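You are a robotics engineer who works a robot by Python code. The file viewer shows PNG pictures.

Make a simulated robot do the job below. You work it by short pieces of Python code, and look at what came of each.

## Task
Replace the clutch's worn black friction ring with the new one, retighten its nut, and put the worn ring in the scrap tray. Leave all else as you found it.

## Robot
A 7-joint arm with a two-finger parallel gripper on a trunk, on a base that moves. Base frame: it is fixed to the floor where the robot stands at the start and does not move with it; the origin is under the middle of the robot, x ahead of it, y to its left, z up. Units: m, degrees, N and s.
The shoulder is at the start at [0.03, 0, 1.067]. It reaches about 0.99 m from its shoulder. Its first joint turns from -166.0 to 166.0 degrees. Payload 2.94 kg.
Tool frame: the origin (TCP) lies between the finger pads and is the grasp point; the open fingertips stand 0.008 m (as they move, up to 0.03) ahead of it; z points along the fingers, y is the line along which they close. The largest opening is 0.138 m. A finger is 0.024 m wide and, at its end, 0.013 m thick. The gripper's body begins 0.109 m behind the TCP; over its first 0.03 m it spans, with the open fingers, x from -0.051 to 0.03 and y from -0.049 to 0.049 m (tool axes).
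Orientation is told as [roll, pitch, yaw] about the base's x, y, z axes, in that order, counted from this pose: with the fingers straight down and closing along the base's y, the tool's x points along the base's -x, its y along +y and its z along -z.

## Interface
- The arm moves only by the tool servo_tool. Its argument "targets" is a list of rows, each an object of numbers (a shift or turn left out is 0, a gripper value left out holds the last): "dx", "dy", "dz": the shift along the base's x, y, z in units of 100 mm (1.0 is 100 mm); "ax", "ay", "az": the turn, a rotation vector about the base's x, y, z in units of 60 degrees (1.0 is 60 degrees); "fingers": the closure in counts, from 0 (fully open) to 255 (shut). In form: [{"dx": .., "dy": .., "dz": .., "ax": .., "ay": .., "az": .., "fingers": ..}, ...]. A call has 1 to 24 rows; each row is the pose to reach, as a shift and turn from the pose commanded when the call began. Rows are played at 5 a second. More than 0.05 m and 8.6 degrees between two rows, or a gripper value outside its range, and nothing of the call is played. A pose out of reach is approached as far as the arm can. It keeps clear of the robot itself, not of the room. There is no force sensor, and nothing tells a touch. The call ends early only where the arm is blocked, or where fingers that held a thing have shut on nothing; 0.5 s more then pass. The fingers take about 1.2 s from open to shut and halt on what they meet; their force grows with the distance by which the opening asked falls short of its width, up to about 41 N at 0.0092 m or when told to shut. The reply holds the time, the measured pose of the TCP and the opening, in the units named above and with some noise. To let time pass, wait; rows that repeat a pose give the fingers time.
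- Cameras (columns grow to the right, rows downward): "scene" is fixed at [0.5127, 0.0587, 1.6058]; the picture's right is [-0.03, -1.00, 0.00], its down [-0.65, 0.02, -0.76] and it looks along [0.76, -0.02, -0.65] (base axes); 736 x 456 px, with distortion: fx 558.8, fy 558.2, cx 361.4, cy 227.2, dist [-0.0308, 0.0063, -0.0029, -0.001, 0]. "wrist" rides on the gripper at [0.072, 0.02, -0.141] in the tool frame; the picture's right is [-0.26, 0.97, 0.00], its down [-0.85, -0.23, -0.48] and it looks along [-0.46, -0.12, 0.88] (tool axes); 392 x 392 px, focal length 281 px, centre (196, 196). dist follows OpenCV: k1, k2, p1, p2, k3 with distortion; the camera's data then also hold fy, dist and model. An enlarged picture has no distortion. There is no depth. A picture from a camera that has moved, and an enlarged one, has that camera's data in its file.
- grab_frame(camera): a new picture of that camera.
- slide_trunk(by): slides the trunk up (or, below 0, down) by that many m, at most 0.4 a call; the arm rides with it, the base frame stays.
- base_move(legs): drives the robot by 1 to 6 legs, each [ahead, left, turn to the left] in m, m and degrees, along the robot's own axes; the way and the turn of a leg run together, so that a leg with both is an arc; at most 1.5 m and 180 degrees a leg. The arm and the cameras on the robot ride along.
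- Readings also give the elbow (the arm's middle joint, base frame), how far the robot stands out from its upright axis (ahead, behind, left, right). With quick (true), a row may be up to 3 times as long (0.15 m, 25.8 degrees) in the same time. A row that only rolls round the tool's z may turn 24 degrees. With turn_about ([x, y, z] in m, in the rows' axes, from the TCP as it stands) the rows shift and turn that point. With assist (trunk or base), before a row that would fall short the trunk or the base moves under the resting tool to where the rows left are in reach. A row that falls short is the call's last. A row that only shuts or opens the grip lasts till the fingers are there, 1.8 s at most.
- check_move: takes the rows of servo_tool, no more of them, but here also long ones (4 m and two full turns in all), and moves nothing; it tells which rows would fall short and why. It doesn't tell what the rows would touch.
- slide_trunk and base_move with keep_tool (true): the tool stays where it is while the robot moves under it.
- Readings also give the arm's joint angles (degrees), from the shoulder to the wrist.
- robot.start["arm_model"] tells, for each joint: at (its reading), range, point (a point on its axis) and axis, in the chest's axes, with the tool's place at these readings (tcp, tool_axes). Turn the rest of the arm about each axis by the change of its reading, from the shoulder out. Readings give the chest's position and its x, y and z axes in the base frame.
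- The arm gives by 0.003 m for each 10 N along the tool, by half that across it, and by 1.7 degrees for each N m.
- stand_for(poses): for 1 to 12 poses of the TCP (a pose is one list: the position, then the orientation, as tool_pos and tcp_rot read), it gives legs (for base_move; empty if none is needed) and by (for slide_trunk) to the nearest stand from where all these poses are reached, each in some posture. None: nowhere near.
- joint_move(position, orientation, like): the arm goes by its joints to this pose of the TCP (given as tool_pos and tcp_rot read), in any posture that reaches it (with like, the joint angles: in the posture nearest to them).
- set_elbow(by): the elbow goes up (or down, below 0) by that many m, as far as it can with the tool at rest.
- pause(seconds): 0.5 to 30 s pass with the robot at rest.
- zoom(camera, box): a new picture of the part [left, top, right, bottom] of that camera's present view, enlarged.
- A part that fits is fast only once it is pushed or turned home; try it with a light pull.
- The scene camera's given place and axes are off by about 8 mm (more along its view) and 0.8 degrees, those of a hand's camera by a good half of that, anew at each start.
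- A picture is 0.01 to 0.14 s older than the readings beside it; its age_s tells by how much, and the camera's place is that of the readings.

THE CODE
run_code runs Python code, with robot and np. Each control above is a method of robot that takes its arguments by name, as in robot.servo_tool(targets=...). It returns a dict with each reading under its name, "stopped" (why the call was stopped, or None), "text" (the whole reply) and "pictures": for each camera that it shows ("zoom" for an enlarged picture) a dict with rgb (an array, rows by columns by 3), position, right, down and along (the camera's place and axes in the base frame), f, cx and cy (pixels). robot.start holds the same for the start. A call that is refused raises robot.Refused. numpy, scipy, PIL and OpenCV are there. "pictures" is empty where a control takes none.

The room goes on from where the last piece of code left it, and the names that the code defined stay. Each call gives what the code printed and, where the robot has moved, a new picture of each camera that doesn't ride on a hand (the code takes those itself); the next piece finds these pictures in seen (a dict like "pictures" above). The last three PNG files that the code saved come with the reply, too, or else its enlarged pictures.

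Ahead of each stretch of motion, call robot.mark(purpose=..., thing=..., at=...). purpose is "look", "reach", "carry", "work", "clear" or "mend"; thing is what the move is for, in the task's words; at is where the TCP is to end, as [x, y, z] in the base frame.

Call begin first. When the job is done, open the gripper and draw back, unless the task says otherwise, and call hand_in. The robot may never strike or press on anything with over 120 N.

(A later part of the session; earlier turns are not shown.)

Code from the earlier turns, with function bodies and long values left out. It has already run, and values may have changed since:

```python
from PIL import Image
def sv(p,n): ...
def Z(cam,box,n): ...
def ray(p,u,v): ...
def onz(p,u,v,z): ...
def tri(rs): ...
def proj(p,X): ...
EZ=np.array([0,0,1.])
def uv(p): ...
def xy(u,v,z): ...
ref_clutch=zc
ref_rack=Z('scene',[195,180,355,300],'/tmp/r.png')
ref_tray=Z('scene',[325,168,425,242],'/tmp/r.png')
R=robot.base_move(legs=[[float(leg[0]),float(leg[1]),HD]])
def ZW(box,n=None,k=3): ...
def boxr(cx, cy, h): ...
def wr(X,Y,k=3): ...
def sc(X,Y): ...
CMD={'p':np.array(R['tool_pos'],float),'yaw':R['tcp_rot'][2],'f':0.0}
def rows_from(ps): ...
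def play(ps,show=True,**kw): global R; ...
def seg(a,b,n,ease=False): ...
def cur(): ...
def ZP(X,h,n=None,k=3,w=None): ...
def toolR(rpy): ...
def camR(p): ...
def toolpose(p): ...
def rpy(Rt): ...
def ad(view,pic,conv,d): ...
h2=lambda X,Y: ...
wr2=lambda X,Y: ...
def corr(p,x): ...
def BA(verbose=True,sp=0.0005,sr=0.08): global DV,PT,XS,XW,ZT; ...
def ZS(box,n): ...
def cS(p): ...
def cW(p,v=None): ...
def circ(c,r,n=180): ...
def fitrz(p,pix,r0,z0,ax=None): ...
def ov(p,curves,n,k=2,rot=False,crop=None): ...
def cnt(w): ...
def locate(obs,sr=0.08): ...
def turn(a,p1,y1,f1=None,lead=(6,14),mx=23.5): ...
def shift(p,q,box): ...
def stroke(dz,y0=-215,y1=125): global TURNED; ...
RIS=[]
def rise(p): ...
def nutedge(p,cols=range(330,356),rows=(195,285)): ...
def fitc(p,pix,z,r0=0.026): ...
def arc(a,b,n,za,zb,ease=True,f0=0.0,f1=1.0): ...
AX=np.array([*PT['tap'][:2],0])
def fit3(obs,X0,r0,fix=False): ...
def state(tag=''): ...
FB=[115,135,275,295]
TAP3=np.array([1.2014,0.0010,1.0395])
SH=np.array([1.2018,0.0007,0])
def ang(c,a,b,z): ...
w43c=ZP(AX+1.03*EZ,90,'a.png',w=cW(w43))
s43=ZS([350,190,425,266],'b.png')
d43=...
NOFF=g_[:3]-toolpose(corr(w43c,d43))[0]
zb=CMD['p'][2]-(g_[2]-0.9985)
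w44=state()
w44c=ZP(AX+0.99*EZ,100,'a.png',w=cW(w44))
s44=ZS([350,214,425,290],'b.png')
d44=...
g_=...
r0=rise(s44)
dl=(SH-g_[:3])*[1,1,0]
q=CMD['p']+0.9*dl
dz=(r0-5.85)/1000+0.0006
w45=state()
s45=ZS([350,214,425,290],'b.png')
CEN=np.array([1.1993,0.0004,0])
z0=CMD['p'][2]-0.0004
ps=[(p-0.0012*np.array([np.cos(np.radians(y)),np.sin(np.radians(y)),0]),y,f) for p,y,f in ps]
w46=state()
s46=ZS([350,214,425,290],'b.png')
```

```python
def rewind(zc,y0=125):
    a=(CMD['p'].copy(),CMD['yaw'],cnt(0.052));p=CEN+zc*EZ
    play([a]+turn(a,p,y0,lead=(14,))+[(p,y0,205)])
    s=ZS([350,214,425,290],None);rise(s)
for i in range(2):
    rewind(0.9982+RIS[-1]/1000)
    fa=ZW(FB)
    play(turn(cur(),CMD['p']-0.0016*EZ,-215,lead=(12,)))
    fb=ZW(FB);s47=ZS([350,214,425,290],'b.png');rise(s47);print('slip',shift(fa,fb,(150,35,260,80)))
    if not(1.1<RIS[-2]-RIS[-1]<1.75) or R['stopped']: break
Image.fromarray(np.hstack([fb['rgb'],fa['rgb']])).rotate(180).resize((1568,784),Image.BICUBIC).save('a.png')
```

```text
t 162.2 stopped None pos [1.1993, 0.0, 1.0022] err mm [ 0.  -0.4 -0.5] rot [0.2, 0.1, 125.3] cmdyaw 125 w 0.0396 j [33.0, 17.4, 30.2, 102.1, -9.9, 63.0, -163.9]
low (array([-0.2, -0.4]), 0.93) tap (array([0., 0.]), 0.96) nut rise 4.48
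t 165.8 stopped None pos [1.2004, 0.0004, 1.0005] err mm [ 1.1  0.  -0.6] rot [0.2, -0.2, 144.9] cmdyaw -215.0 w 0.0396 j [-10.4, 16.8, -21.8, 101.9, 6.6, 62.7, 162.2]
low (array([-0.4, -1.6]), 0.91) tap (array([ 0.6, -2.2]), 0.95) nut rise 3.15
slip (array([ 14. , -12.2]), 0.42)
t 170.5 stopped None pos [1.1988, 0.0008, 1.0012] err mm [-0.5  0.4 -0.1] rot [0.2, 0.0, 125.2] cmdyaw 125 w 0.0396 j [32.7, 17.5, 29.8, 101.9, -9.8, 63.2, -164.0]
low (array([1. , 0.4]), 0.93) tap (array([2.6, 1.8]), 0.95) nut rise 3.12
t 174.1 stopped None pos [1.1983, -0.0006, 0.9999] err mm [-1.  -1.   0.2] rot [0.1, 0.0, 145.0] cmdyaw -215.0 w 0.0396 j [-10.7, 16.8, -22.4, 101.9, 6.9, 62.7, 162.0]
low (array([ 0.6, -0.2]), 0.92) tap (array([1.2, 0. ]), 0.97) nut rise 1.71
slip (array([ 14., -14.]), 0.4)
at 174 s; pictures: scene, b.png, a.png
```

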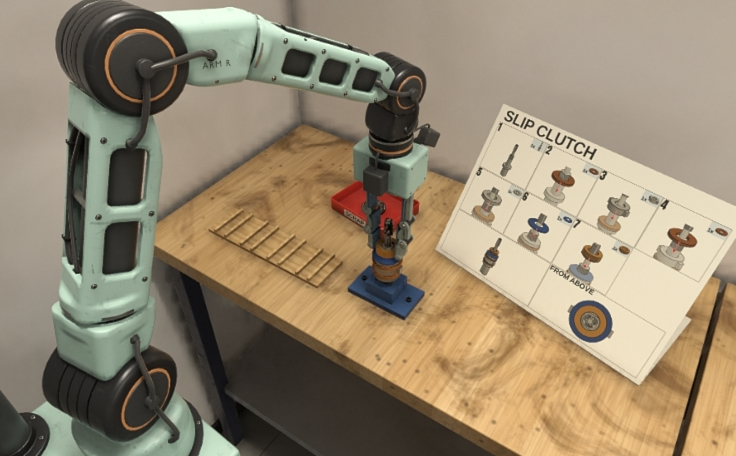

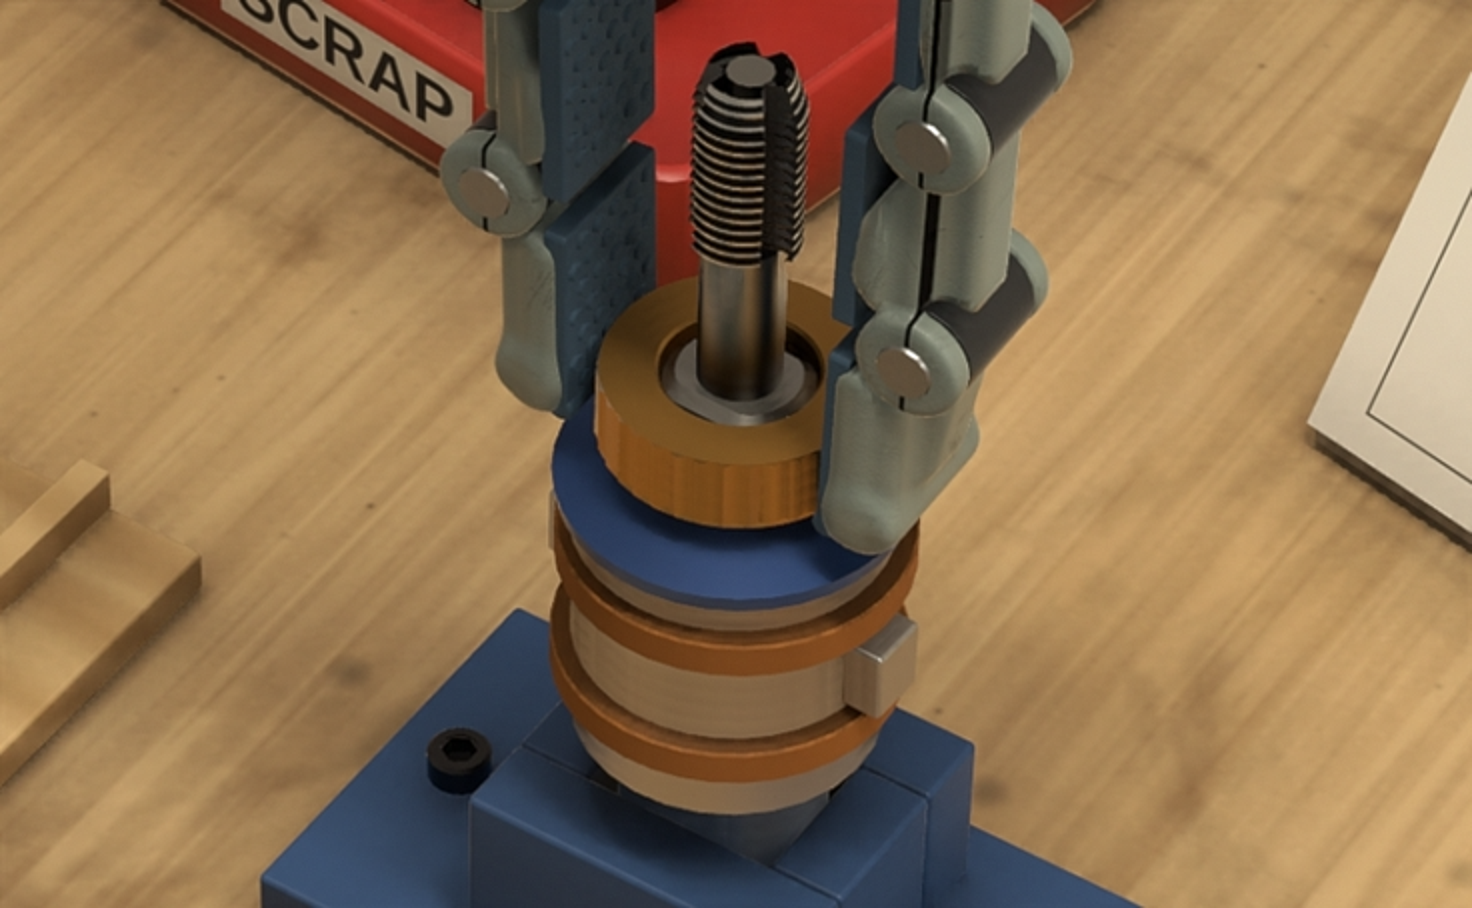

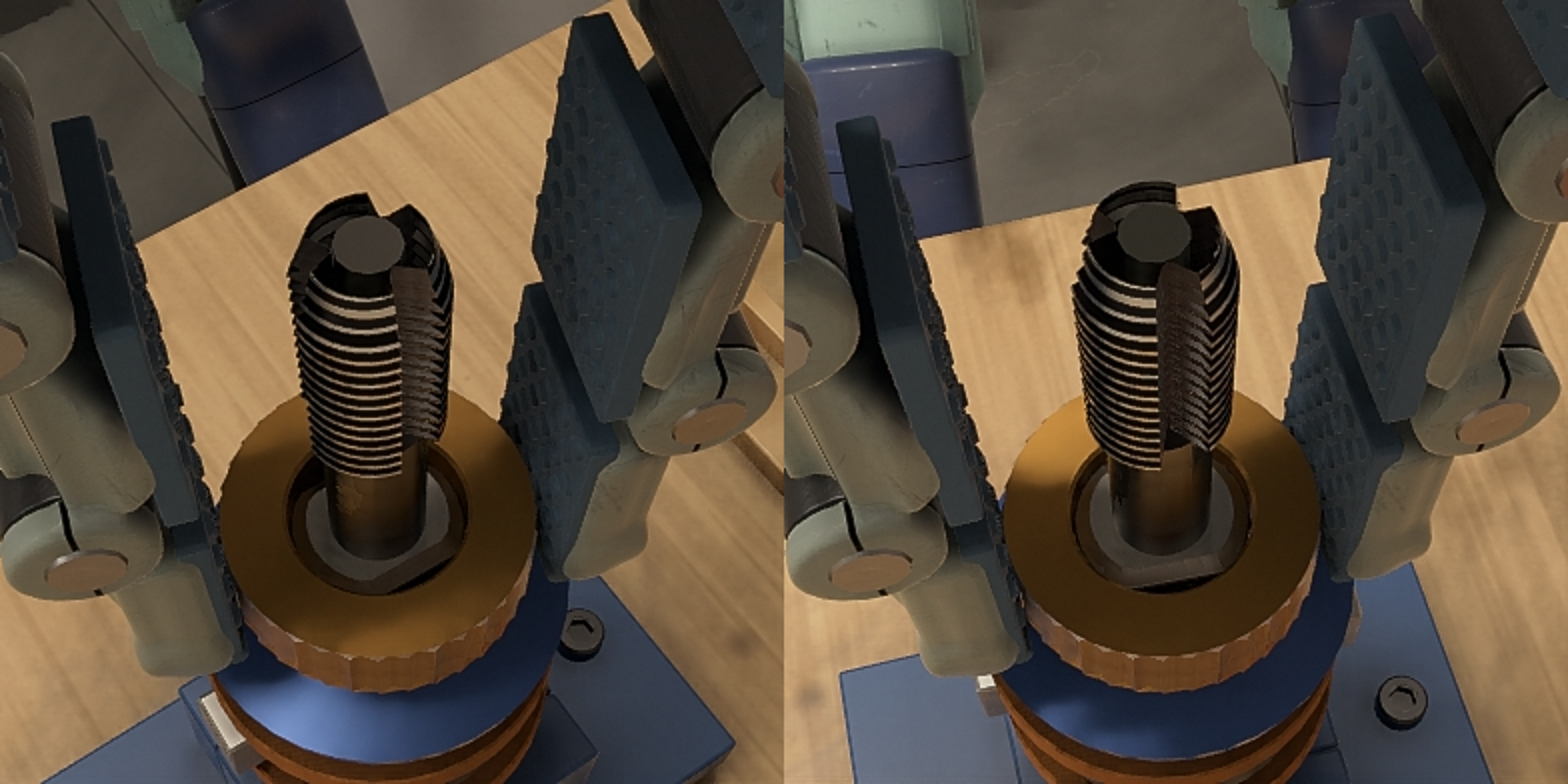

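```python
KB=[166,130,232,196]
def knurl(ps,n):
    Image.fromarray(np.vstack([np.array(Image.fromarray(p['rgb']).rotate(180))[150:300] for p in ps])).resize((1176,450*len(ps)),Image.BICUBIC).save(n)
rewind(0.9982+RIS[-1]/1000)
k0=ZW(KB)
play(turn(cur(),CMD['p']-0.0015*EZ,-215,lead=(12,)))
k1=ZW(KB);s48=ZS([350,214,425,290],'b.png');rise(s48);w48=state()
knurl([k0,k1],'a.png')
```

```text
t 179.1 stopped None pos [1.1987, -0.0007, 1.0001] err mm [-0.6 -1.1  0.2] rot [0.0, -0.1, 125.1] cmdyaw 125 w 0.0385 j [32.4, 17.7, 29.5, 102.0, -9.7, 62.9, -163.9]
low (array([ 0.2, -0.2]), 0.92) tap (array([0., 0.]), 0.96) nut rise 1.67
t 182.9 stopped None pos [1.1997, 0.001, 0.9983] err mm [ 0.4  0.6 -0.1] rot [-0.1, 0.0, 144.7] cmdyaw -215.0 w 0.0385 j [-8.2, 16.7, -19.4, 102.0, 6.2, 62.4, 162.8]
low (array([-0.6, -0.6]), 0.92) tap (array([-1.6, -0.6]), 0.96) nut rise 0.24
 tcp [1.2015 0.0008 0.9991] rpy [ -0.02   0.02 144.71] minus cmd [2.2 0.4 0.7]
at 183 s; pictures: scene, b.png, a.png
```

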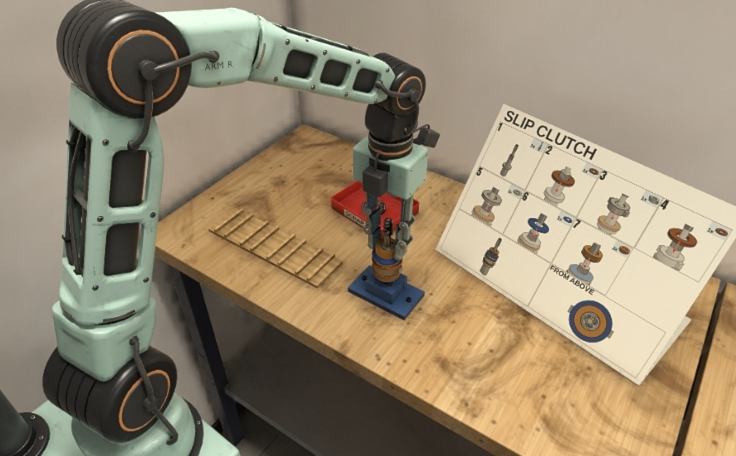

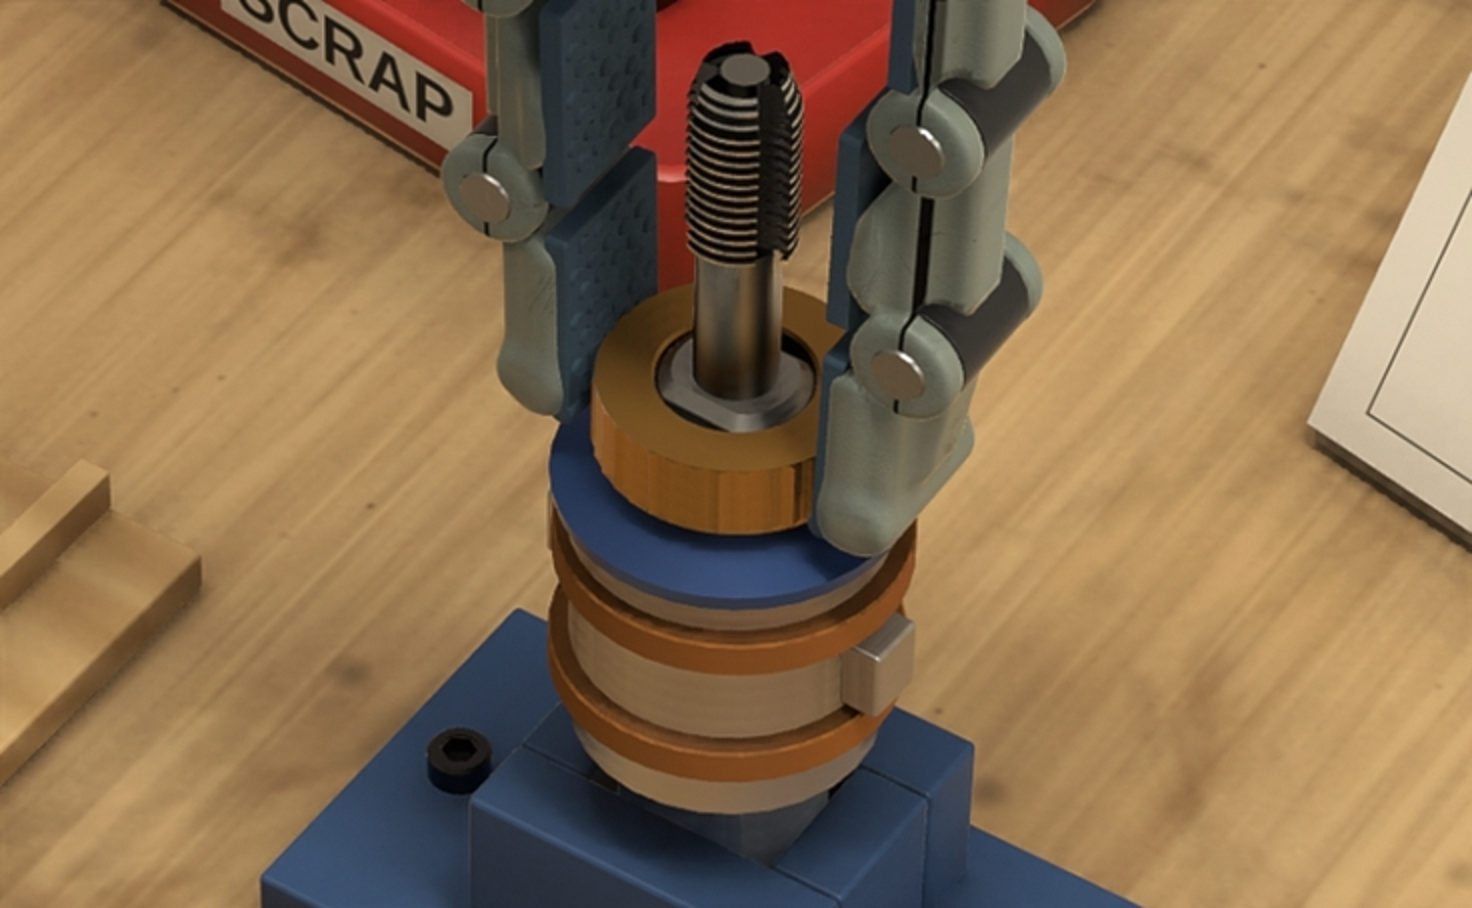

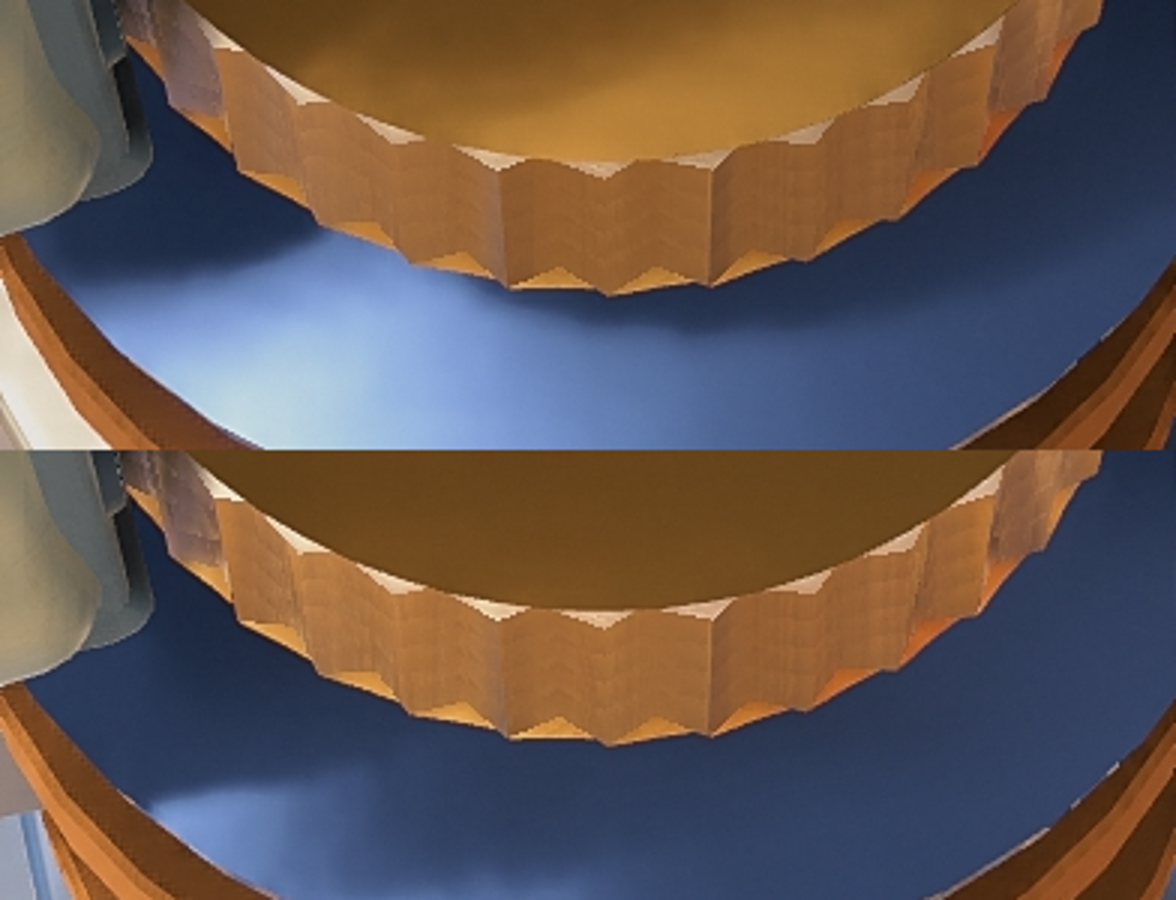

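```python
a=(CMD['p'].copy(),CMD['yaw'],cnt(0.052));p=CEN+0.9985*EZ
play([a]+turn(a,p,100,lead=(14,))+[(p,100,205)])
k0=ZW(KB);w=state()
play(turn(cur(),p-0.0003*EZ,10,lead=(8,),mx=14))
k1=ZW(KB);w=state();s49=ZS([350,214,425,290],'b.png');rise(s49)
knurl([k0,k1],'a.png')
```

```text
t 187.4 stopped None pos [1.1998, 0.0009, 0.9973] err mm [ 0.5  0.5 -1.2] rot [0.1, -0.1, 100.0] cmdyaw 100 w 0.0399 j [28.7, 17.3, 25.1, 102.0, -8.3, 62.7, -140.0]
 tcp [1.2017 0.0002 0.9975] rpy [  0.1   -0.05 100.03] minus cmd [ 2.4 -0.2 -1. ]
t 189.4 stopped None pos [1.2, 0.0005, 0.9973] err mm [ 0.7  0.1 -0.9] rot [-0.2, 0.2, 10.7] cmdyaw 10.0 w 0.0387 j [17.1, 16.2, 10.9, 102.1, -3.5, 62.0, -54.7]
 tcp [1.2016 0.0009 0.9969] rpy [-0.15  0.06 10.62] minus cmd [ 2.3  0.5 -1.3]
low (array([0.4, 0. ]), 0.9) tap (array([0.2, 0.2]), 0.91) nut rise 0.01
at 189 s; pictures: scene, b.png, a.png
```

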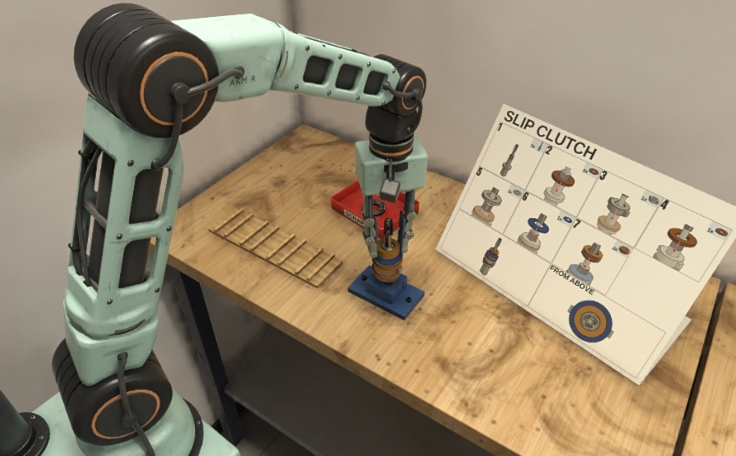

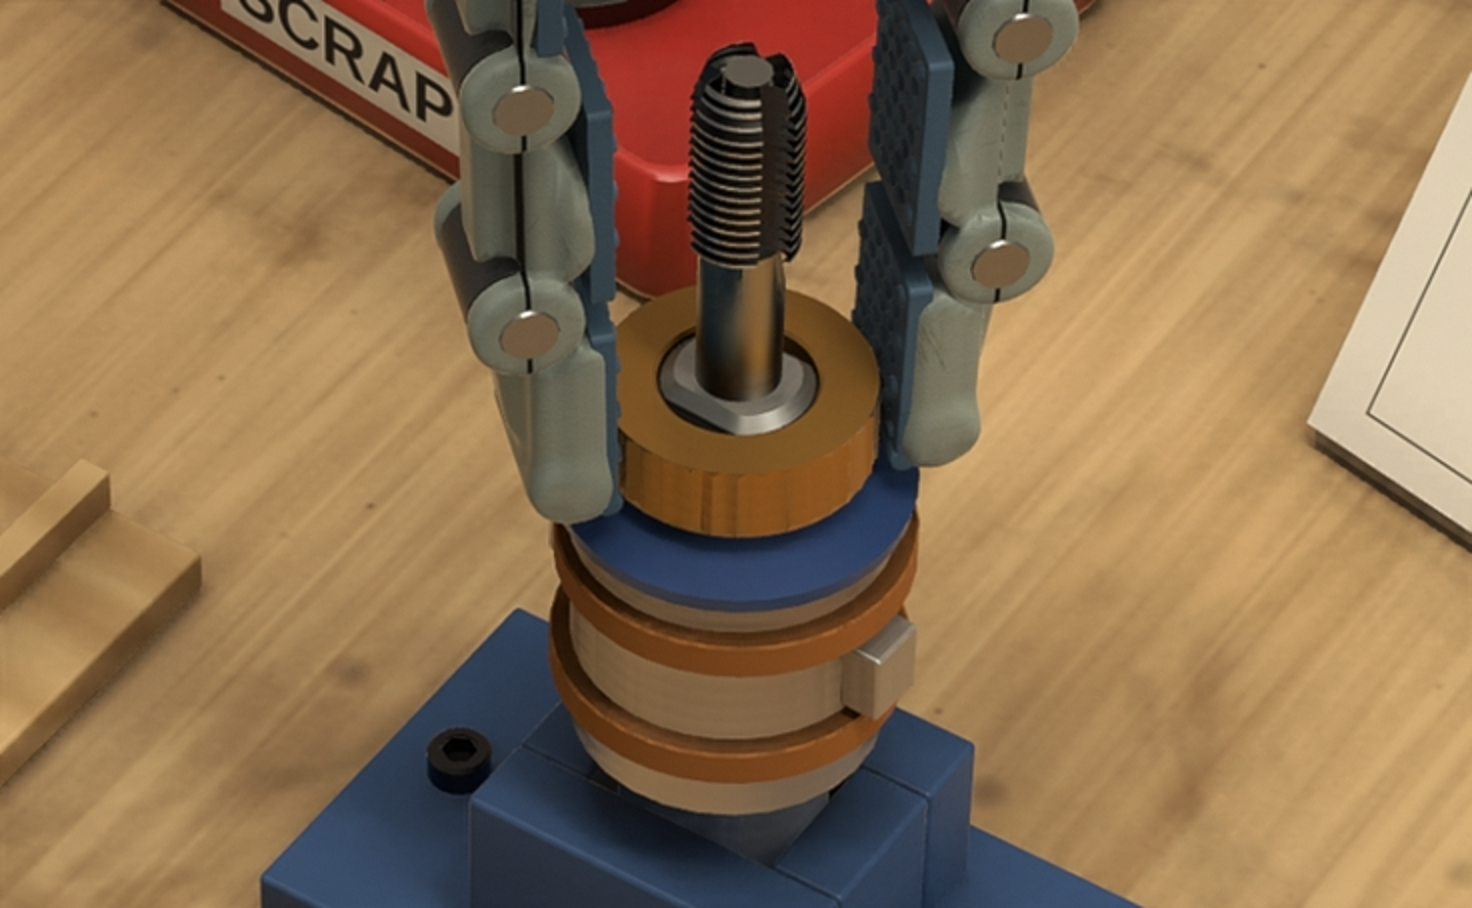

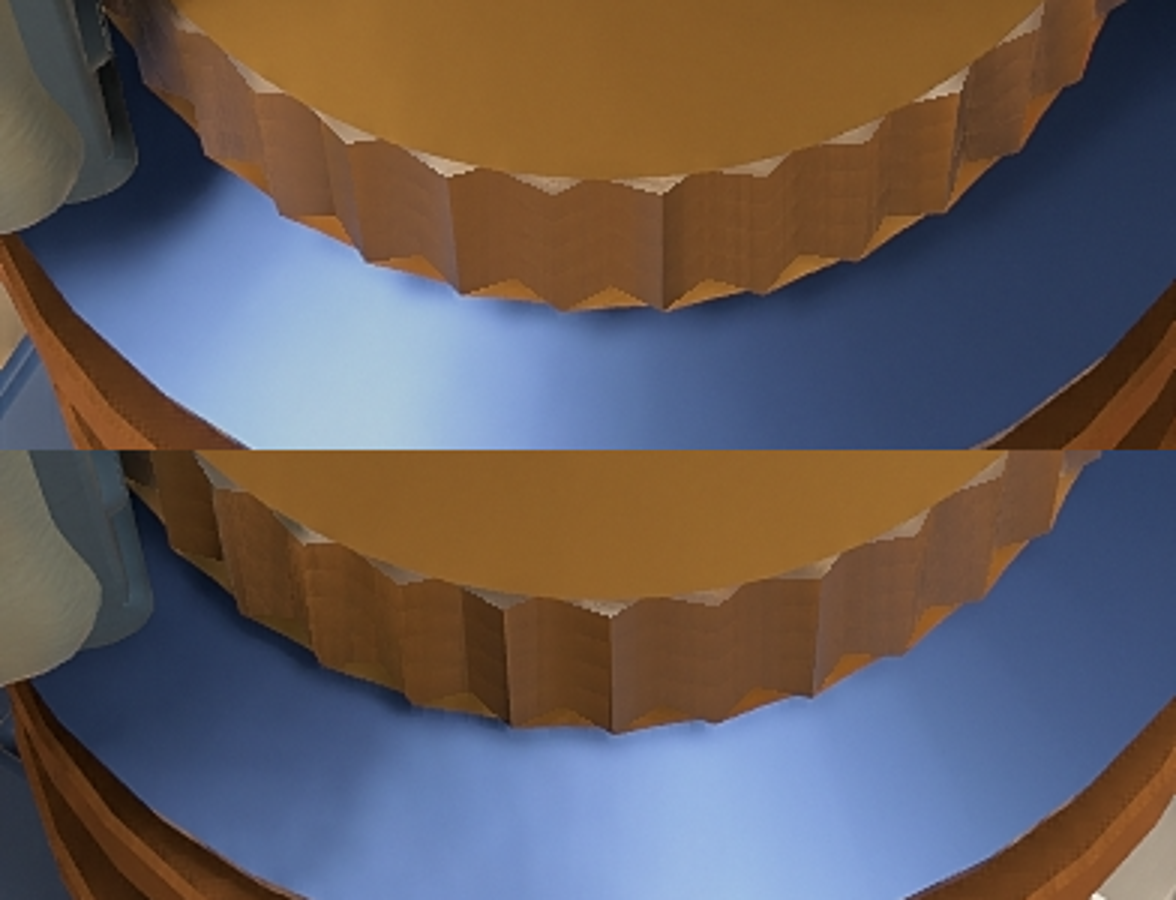

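```python
NB=[378,242,396,260]
n0=ZS(NB,None)
p=CMD['p'].copy()
play([(p,5,255),(p,-1,255),(p,-8,255)])
k2=ZW(KB);w=state();n1=ZS(NB,None);s50=ZS([350,214,425,290],None);rise(s50)
knurl([k1,k2],'a.png')
Image.fromarray(np.vstack([n0['rgb'][170:420],n1['rgb'][170:420]])).resize((1472,1000),Image.BICUBIC).save('b.png')
```

```text
t 190.3 stopped None pos [1.1999, 0.0005, 0.9973] err mm [ 0.6  0.1 -0.9] rot [-0.1, 0.0, -7.6] cmdyaw -8 w 0.0401 j [14.9, 16.0, 8.2, 102.3, -2.6, 61.8, -37.4]
 tcp [ 1.2005 -0.0001  0.9976] rpy [-0.14  0.01 -7.57] minus cmd [ 1.2 -0.5 -0.6]
low (array([0.4, 0. ]), 0.92) tap (array([0.2, 0.2]), 0.92) nut rise 0.01
at 190 s; pictures: scene, a.png, b.png
```

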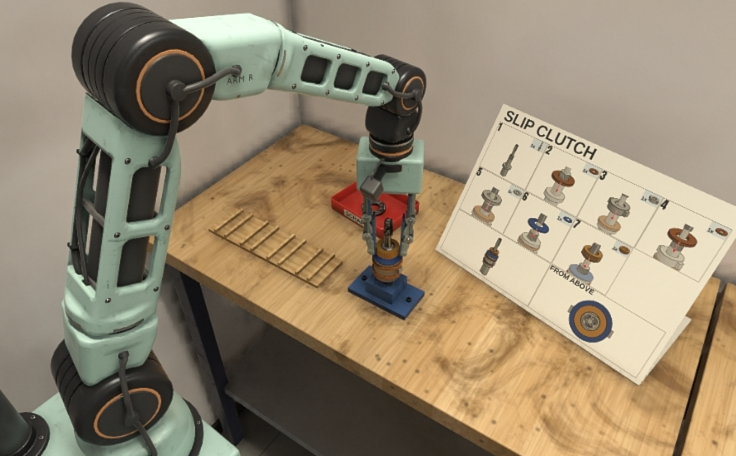

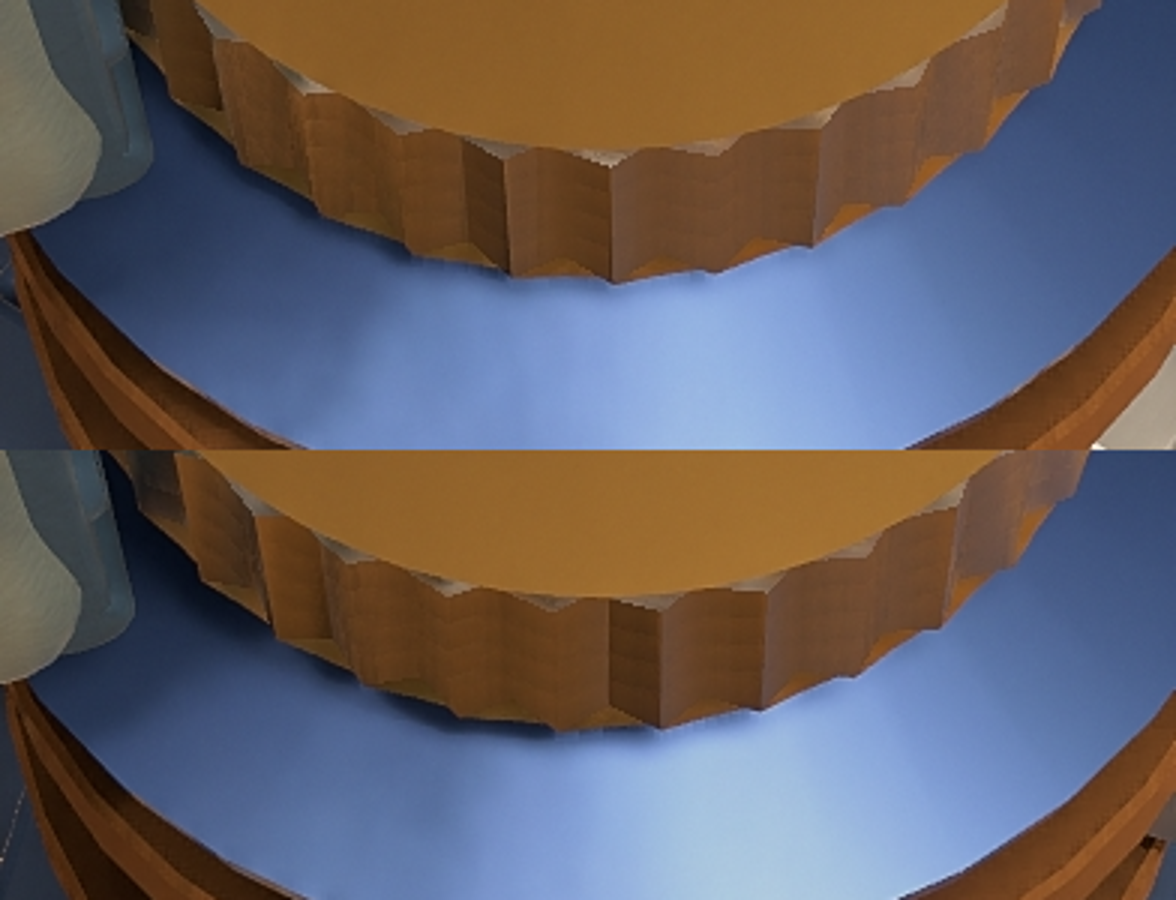

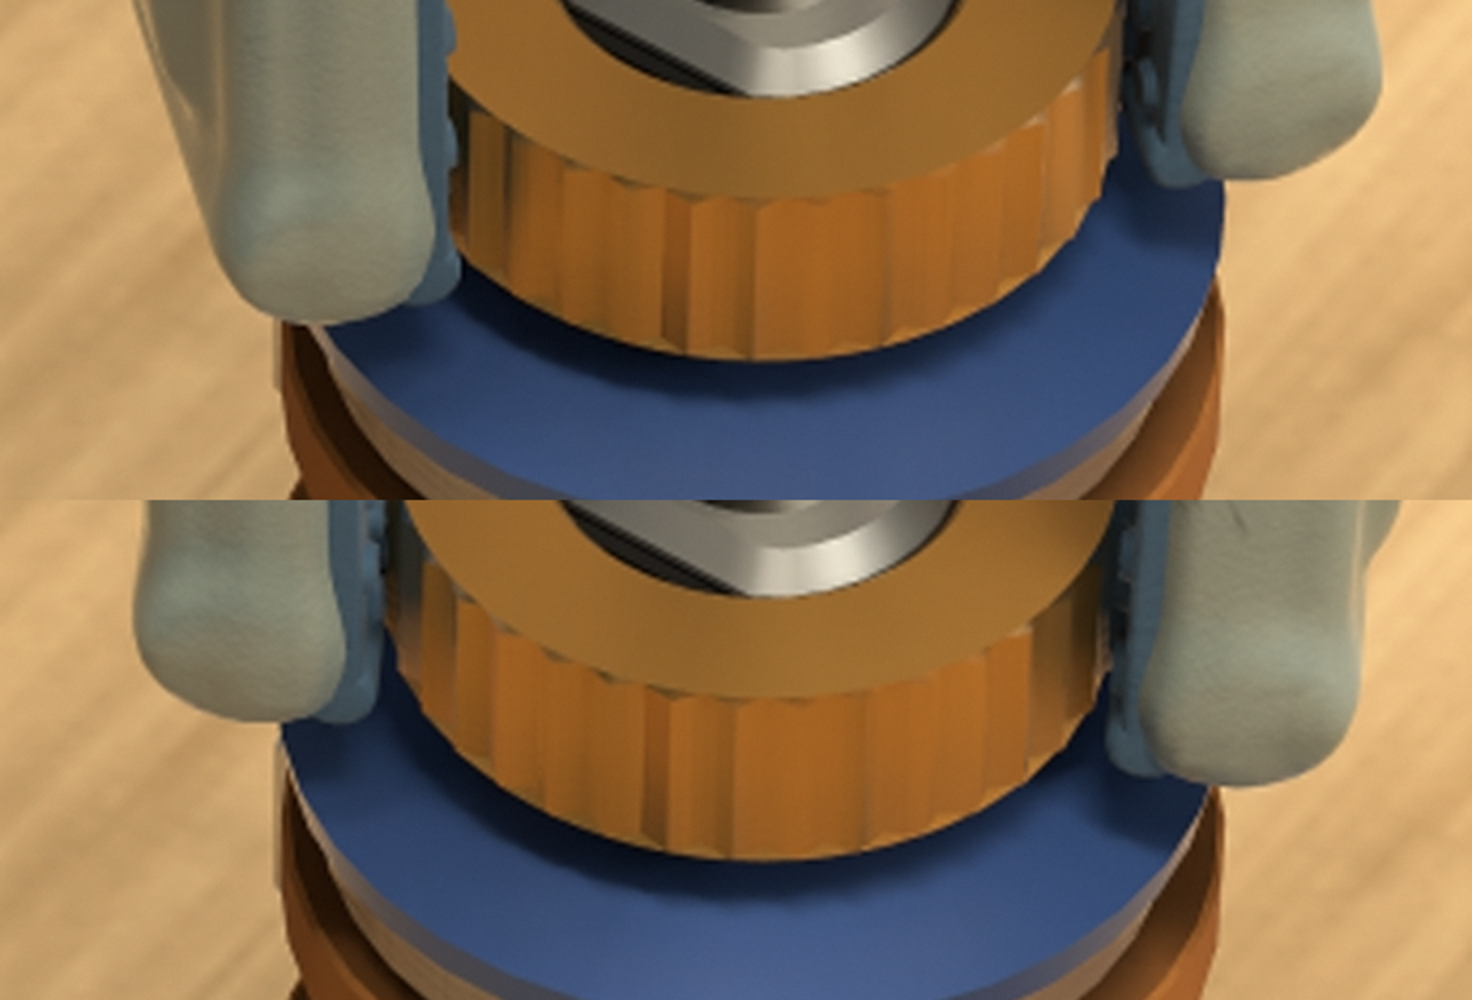

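```python
play([(p,-8-d,255) for d in(8,18,28,38,48,56,60)])
k3=ZW(KB);w=state();n2=ZS(NB,None);s51=ZS([350,214,425,290],None);rise(s51)
Image.fromarray(np.vstack([n1['rgb'][170:420],n2['rgb'][170:420]])).resize((1472,1000),Image.BICUBIC).save('b.png')
```

```text
t 192.0 stopped None pos [1.2, 0.0007, 0.997] err mm [ 0.7  0.3 -1.2] rot [-0.2, 0.0, -67.2] cmdyaw -68 w 0.0401 j [7.3, 16.0, -0.6, 102.1, 0.0, 61.9, 20.1]
 tcp [1.2007 0.0013 0.998 ] rpy [ -0.2    0.04 -67.32] minus cmd [ 1.4  0.9 -0.2]
low (array([0.4, 0. ]), 0.92) tap (array([0., 0.]), 0.96) nut rise 0.08
at 192 s; pictures: scene, b.png
```

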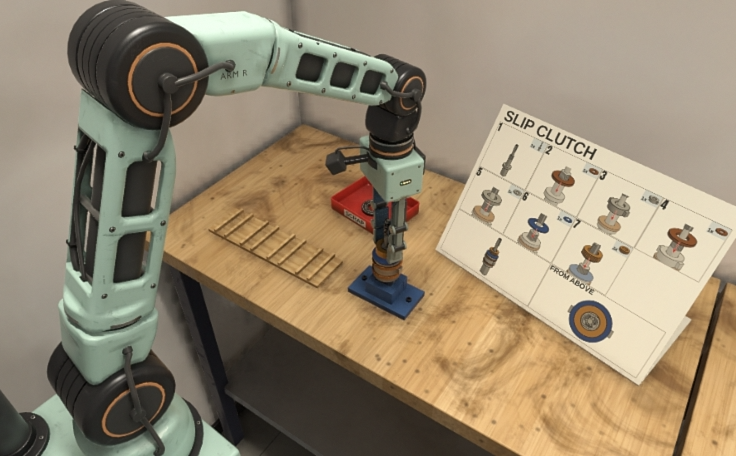

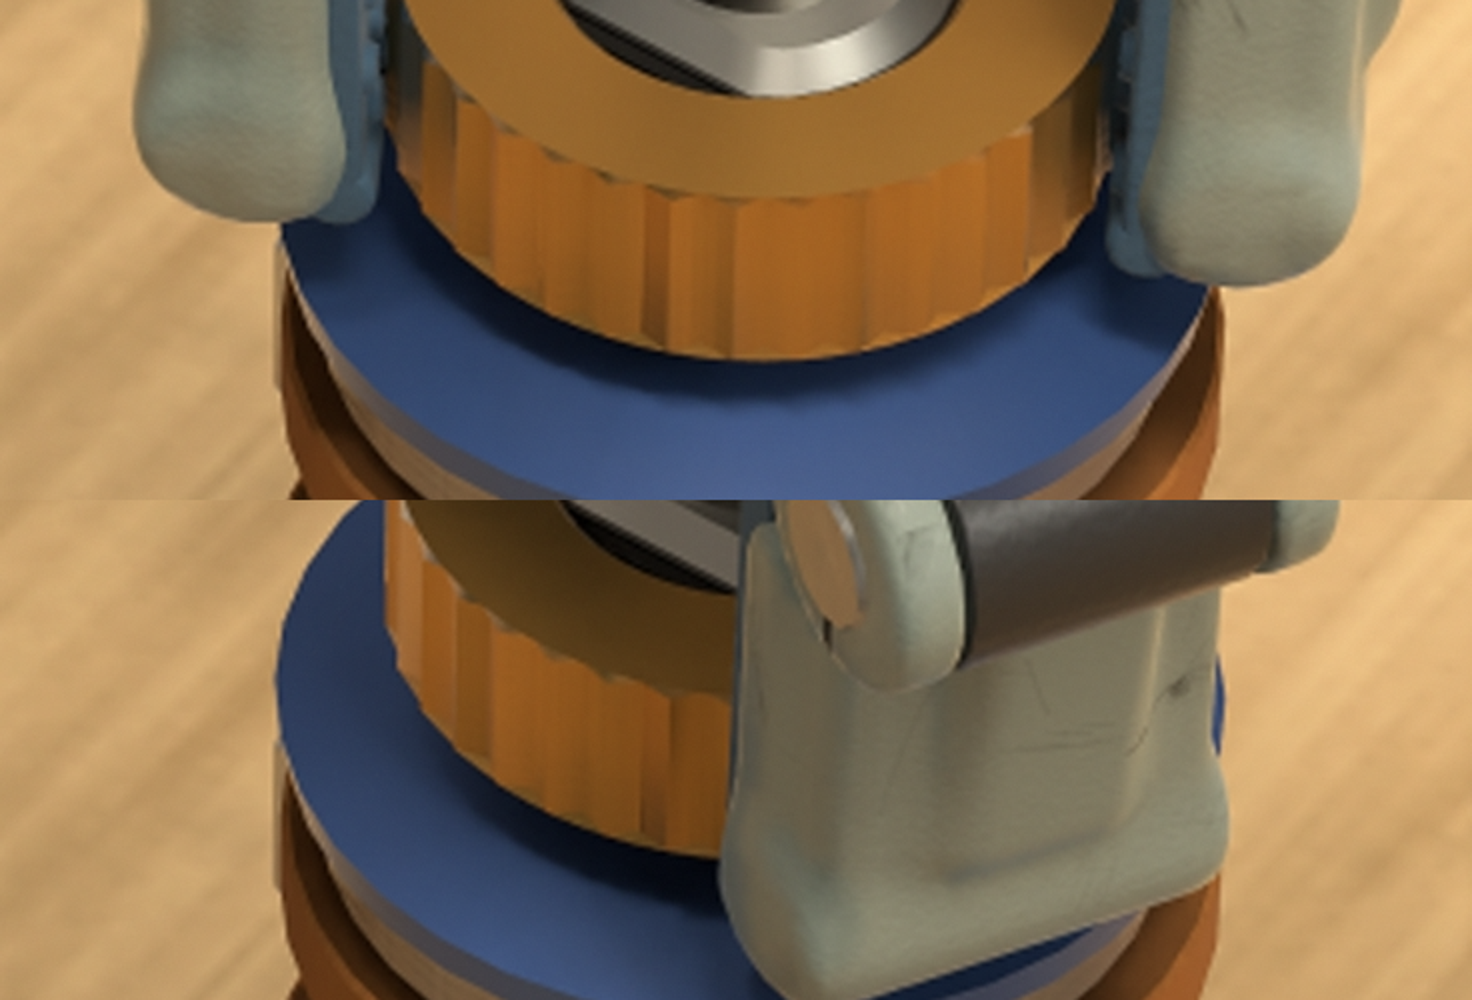

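```python
play([(p+0.001*EZ,-67.5,255),(p+0.002*EZ,-67.5,255)])
w=state();s52=ZS([350,214,425,290],'b.png');rise(s52)
```

```text
t 192.6 stopped None pos [1.2, 0.0008, 0.997] err mm [ 0.7  0.4 -3.2] rot [-0.2, -0.1, -67.3] cmdyaw -67.5 w 0.0401 j [7.3, 15.9, -0.6, 102.2, -0.1, 61.9, 20.2]
 tcp [1.2006 0.0014 0.9981] rpy [ -0.23  -0.01 -67.34] minus cmd [ 1.3  1.  -2.1]
low (array([0.2, 0. ]), 0.92) tap (array([-0.4,  0. ]), 0.95) nut rise 0.11
at 193 s; pictures: scene, b.png
```

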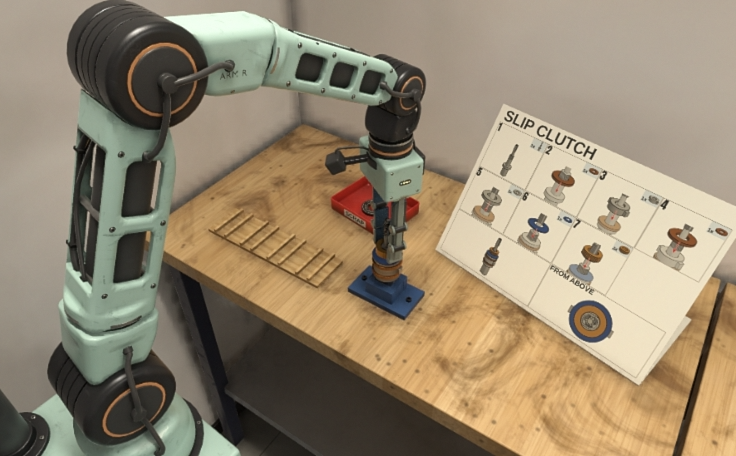

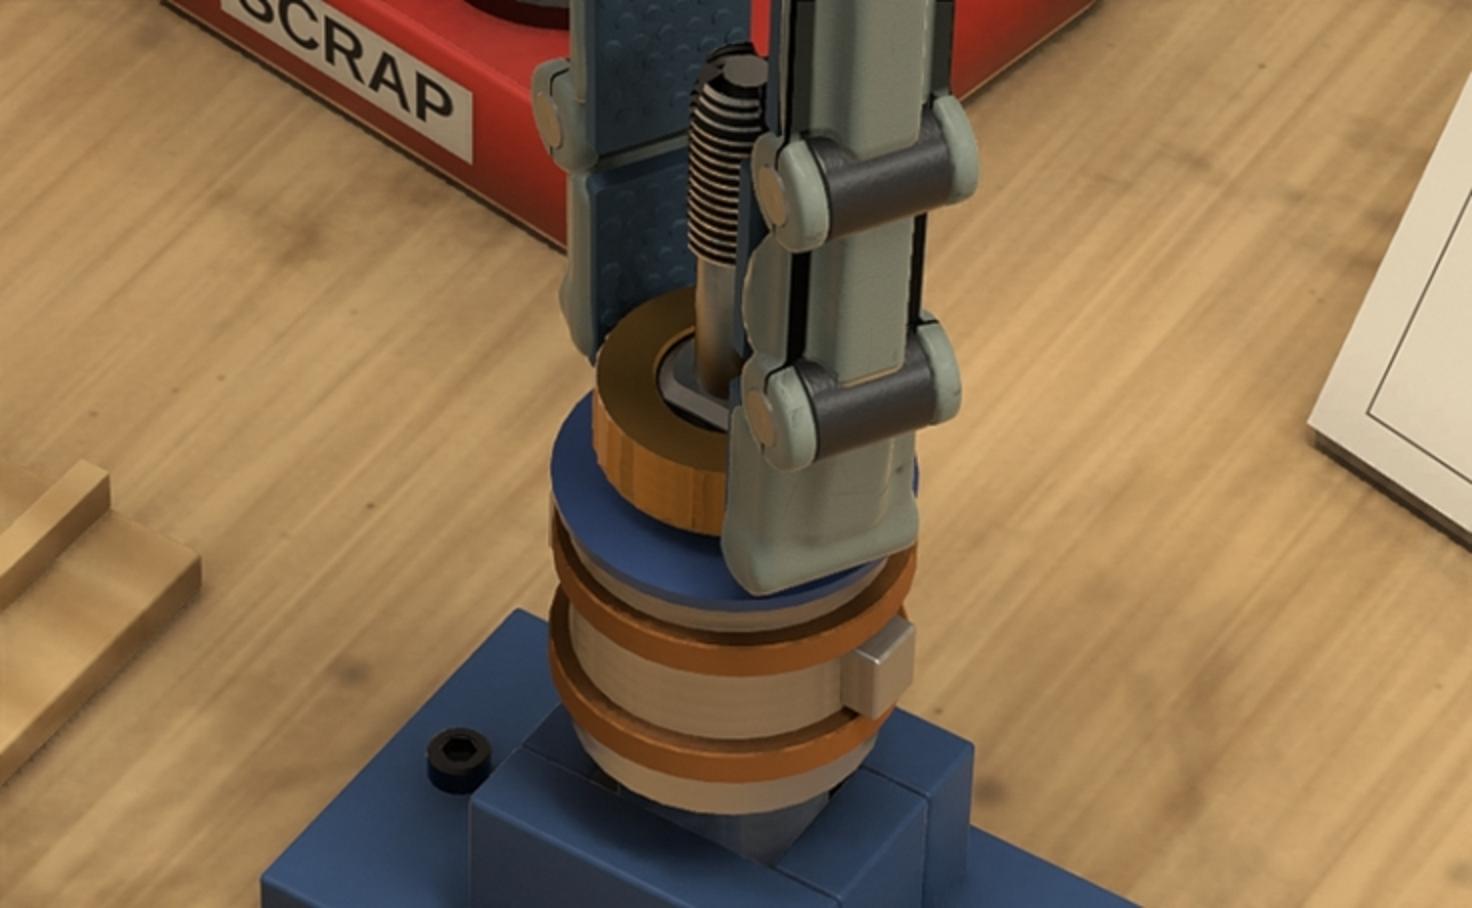

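```python
end=xy(0.86,0.76,1.14)
robot.mark(purpose='clear',thing='clutch nut',at=[float(x) for x in end])
a=cur();play([(a[0],a[1],cnt(0.062))])
a=cur();up=[(np.array([*a[0][:2],z]),a[1],f) for z,f in((1.010,135),(1.032,120),(1.058,100),(1.082,80))]
play(up+arc(up[-1],(end,-39,0),6,1.13,1.14))
sF=ZS([350,214,425,290],None);rise(sF)
Image.fromarray(np.hstack([ref_clutch['rgb'][:,230:510],sF['rgb'][:,230:510]])).resize((1400,1135),Image.BICUBIC).save('a.png')
sG=ZS([195,160,445,325],'b.png')
wF=state();ZP(AX+0.975*EZ,45,'c.png',k=2,w=cW(wF))
rk=ZS([195,180,355,300],None);tr=ZS([325,168,425,242],None)
print('rack',shift(ref_rack,rk,(320,190,630,410)),'tray',shift(ref_tray,tr,(90,170,320,370)))
```

```text
t 193.4 stopped None pos [1.1999, 0.0009, 0.9995] err mm [ 0.6  0.5 -0.7] rot [-0.2, -0.1, -67.3] cmdyaw -67.5 w 0.0617 j [7.3, 15.8, -0.6, 102.0, -0.1, 62.2, 20.2]
t 196.8 stopped None pos [1.1449, 0.0947, 1.1398] err mm [ 1.2 -0.7 -0.2] rot [0.1, -0.1, -39.2] cmdyaw -39.0 w 0.1383 j [-13.1, -5.8, -15.9, 103.8, -1.6, 81.6, -2.5]
low (array([0.4, 0. ]), 0.92) tap (array([0.4, 0.2]), 0.98) nut rise 0.04
 tcp [1.1463 0.0959 1.1392] rpy [  0.16  -0.06 -39.09] minus cmd [ 2.6  0.5 -0.8]
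rack (array([0., 0.]), 0.89) tray (array([0., 0.]), 0.97)
at 197 s; pictures: scene, a.png, b.png, c.png
```

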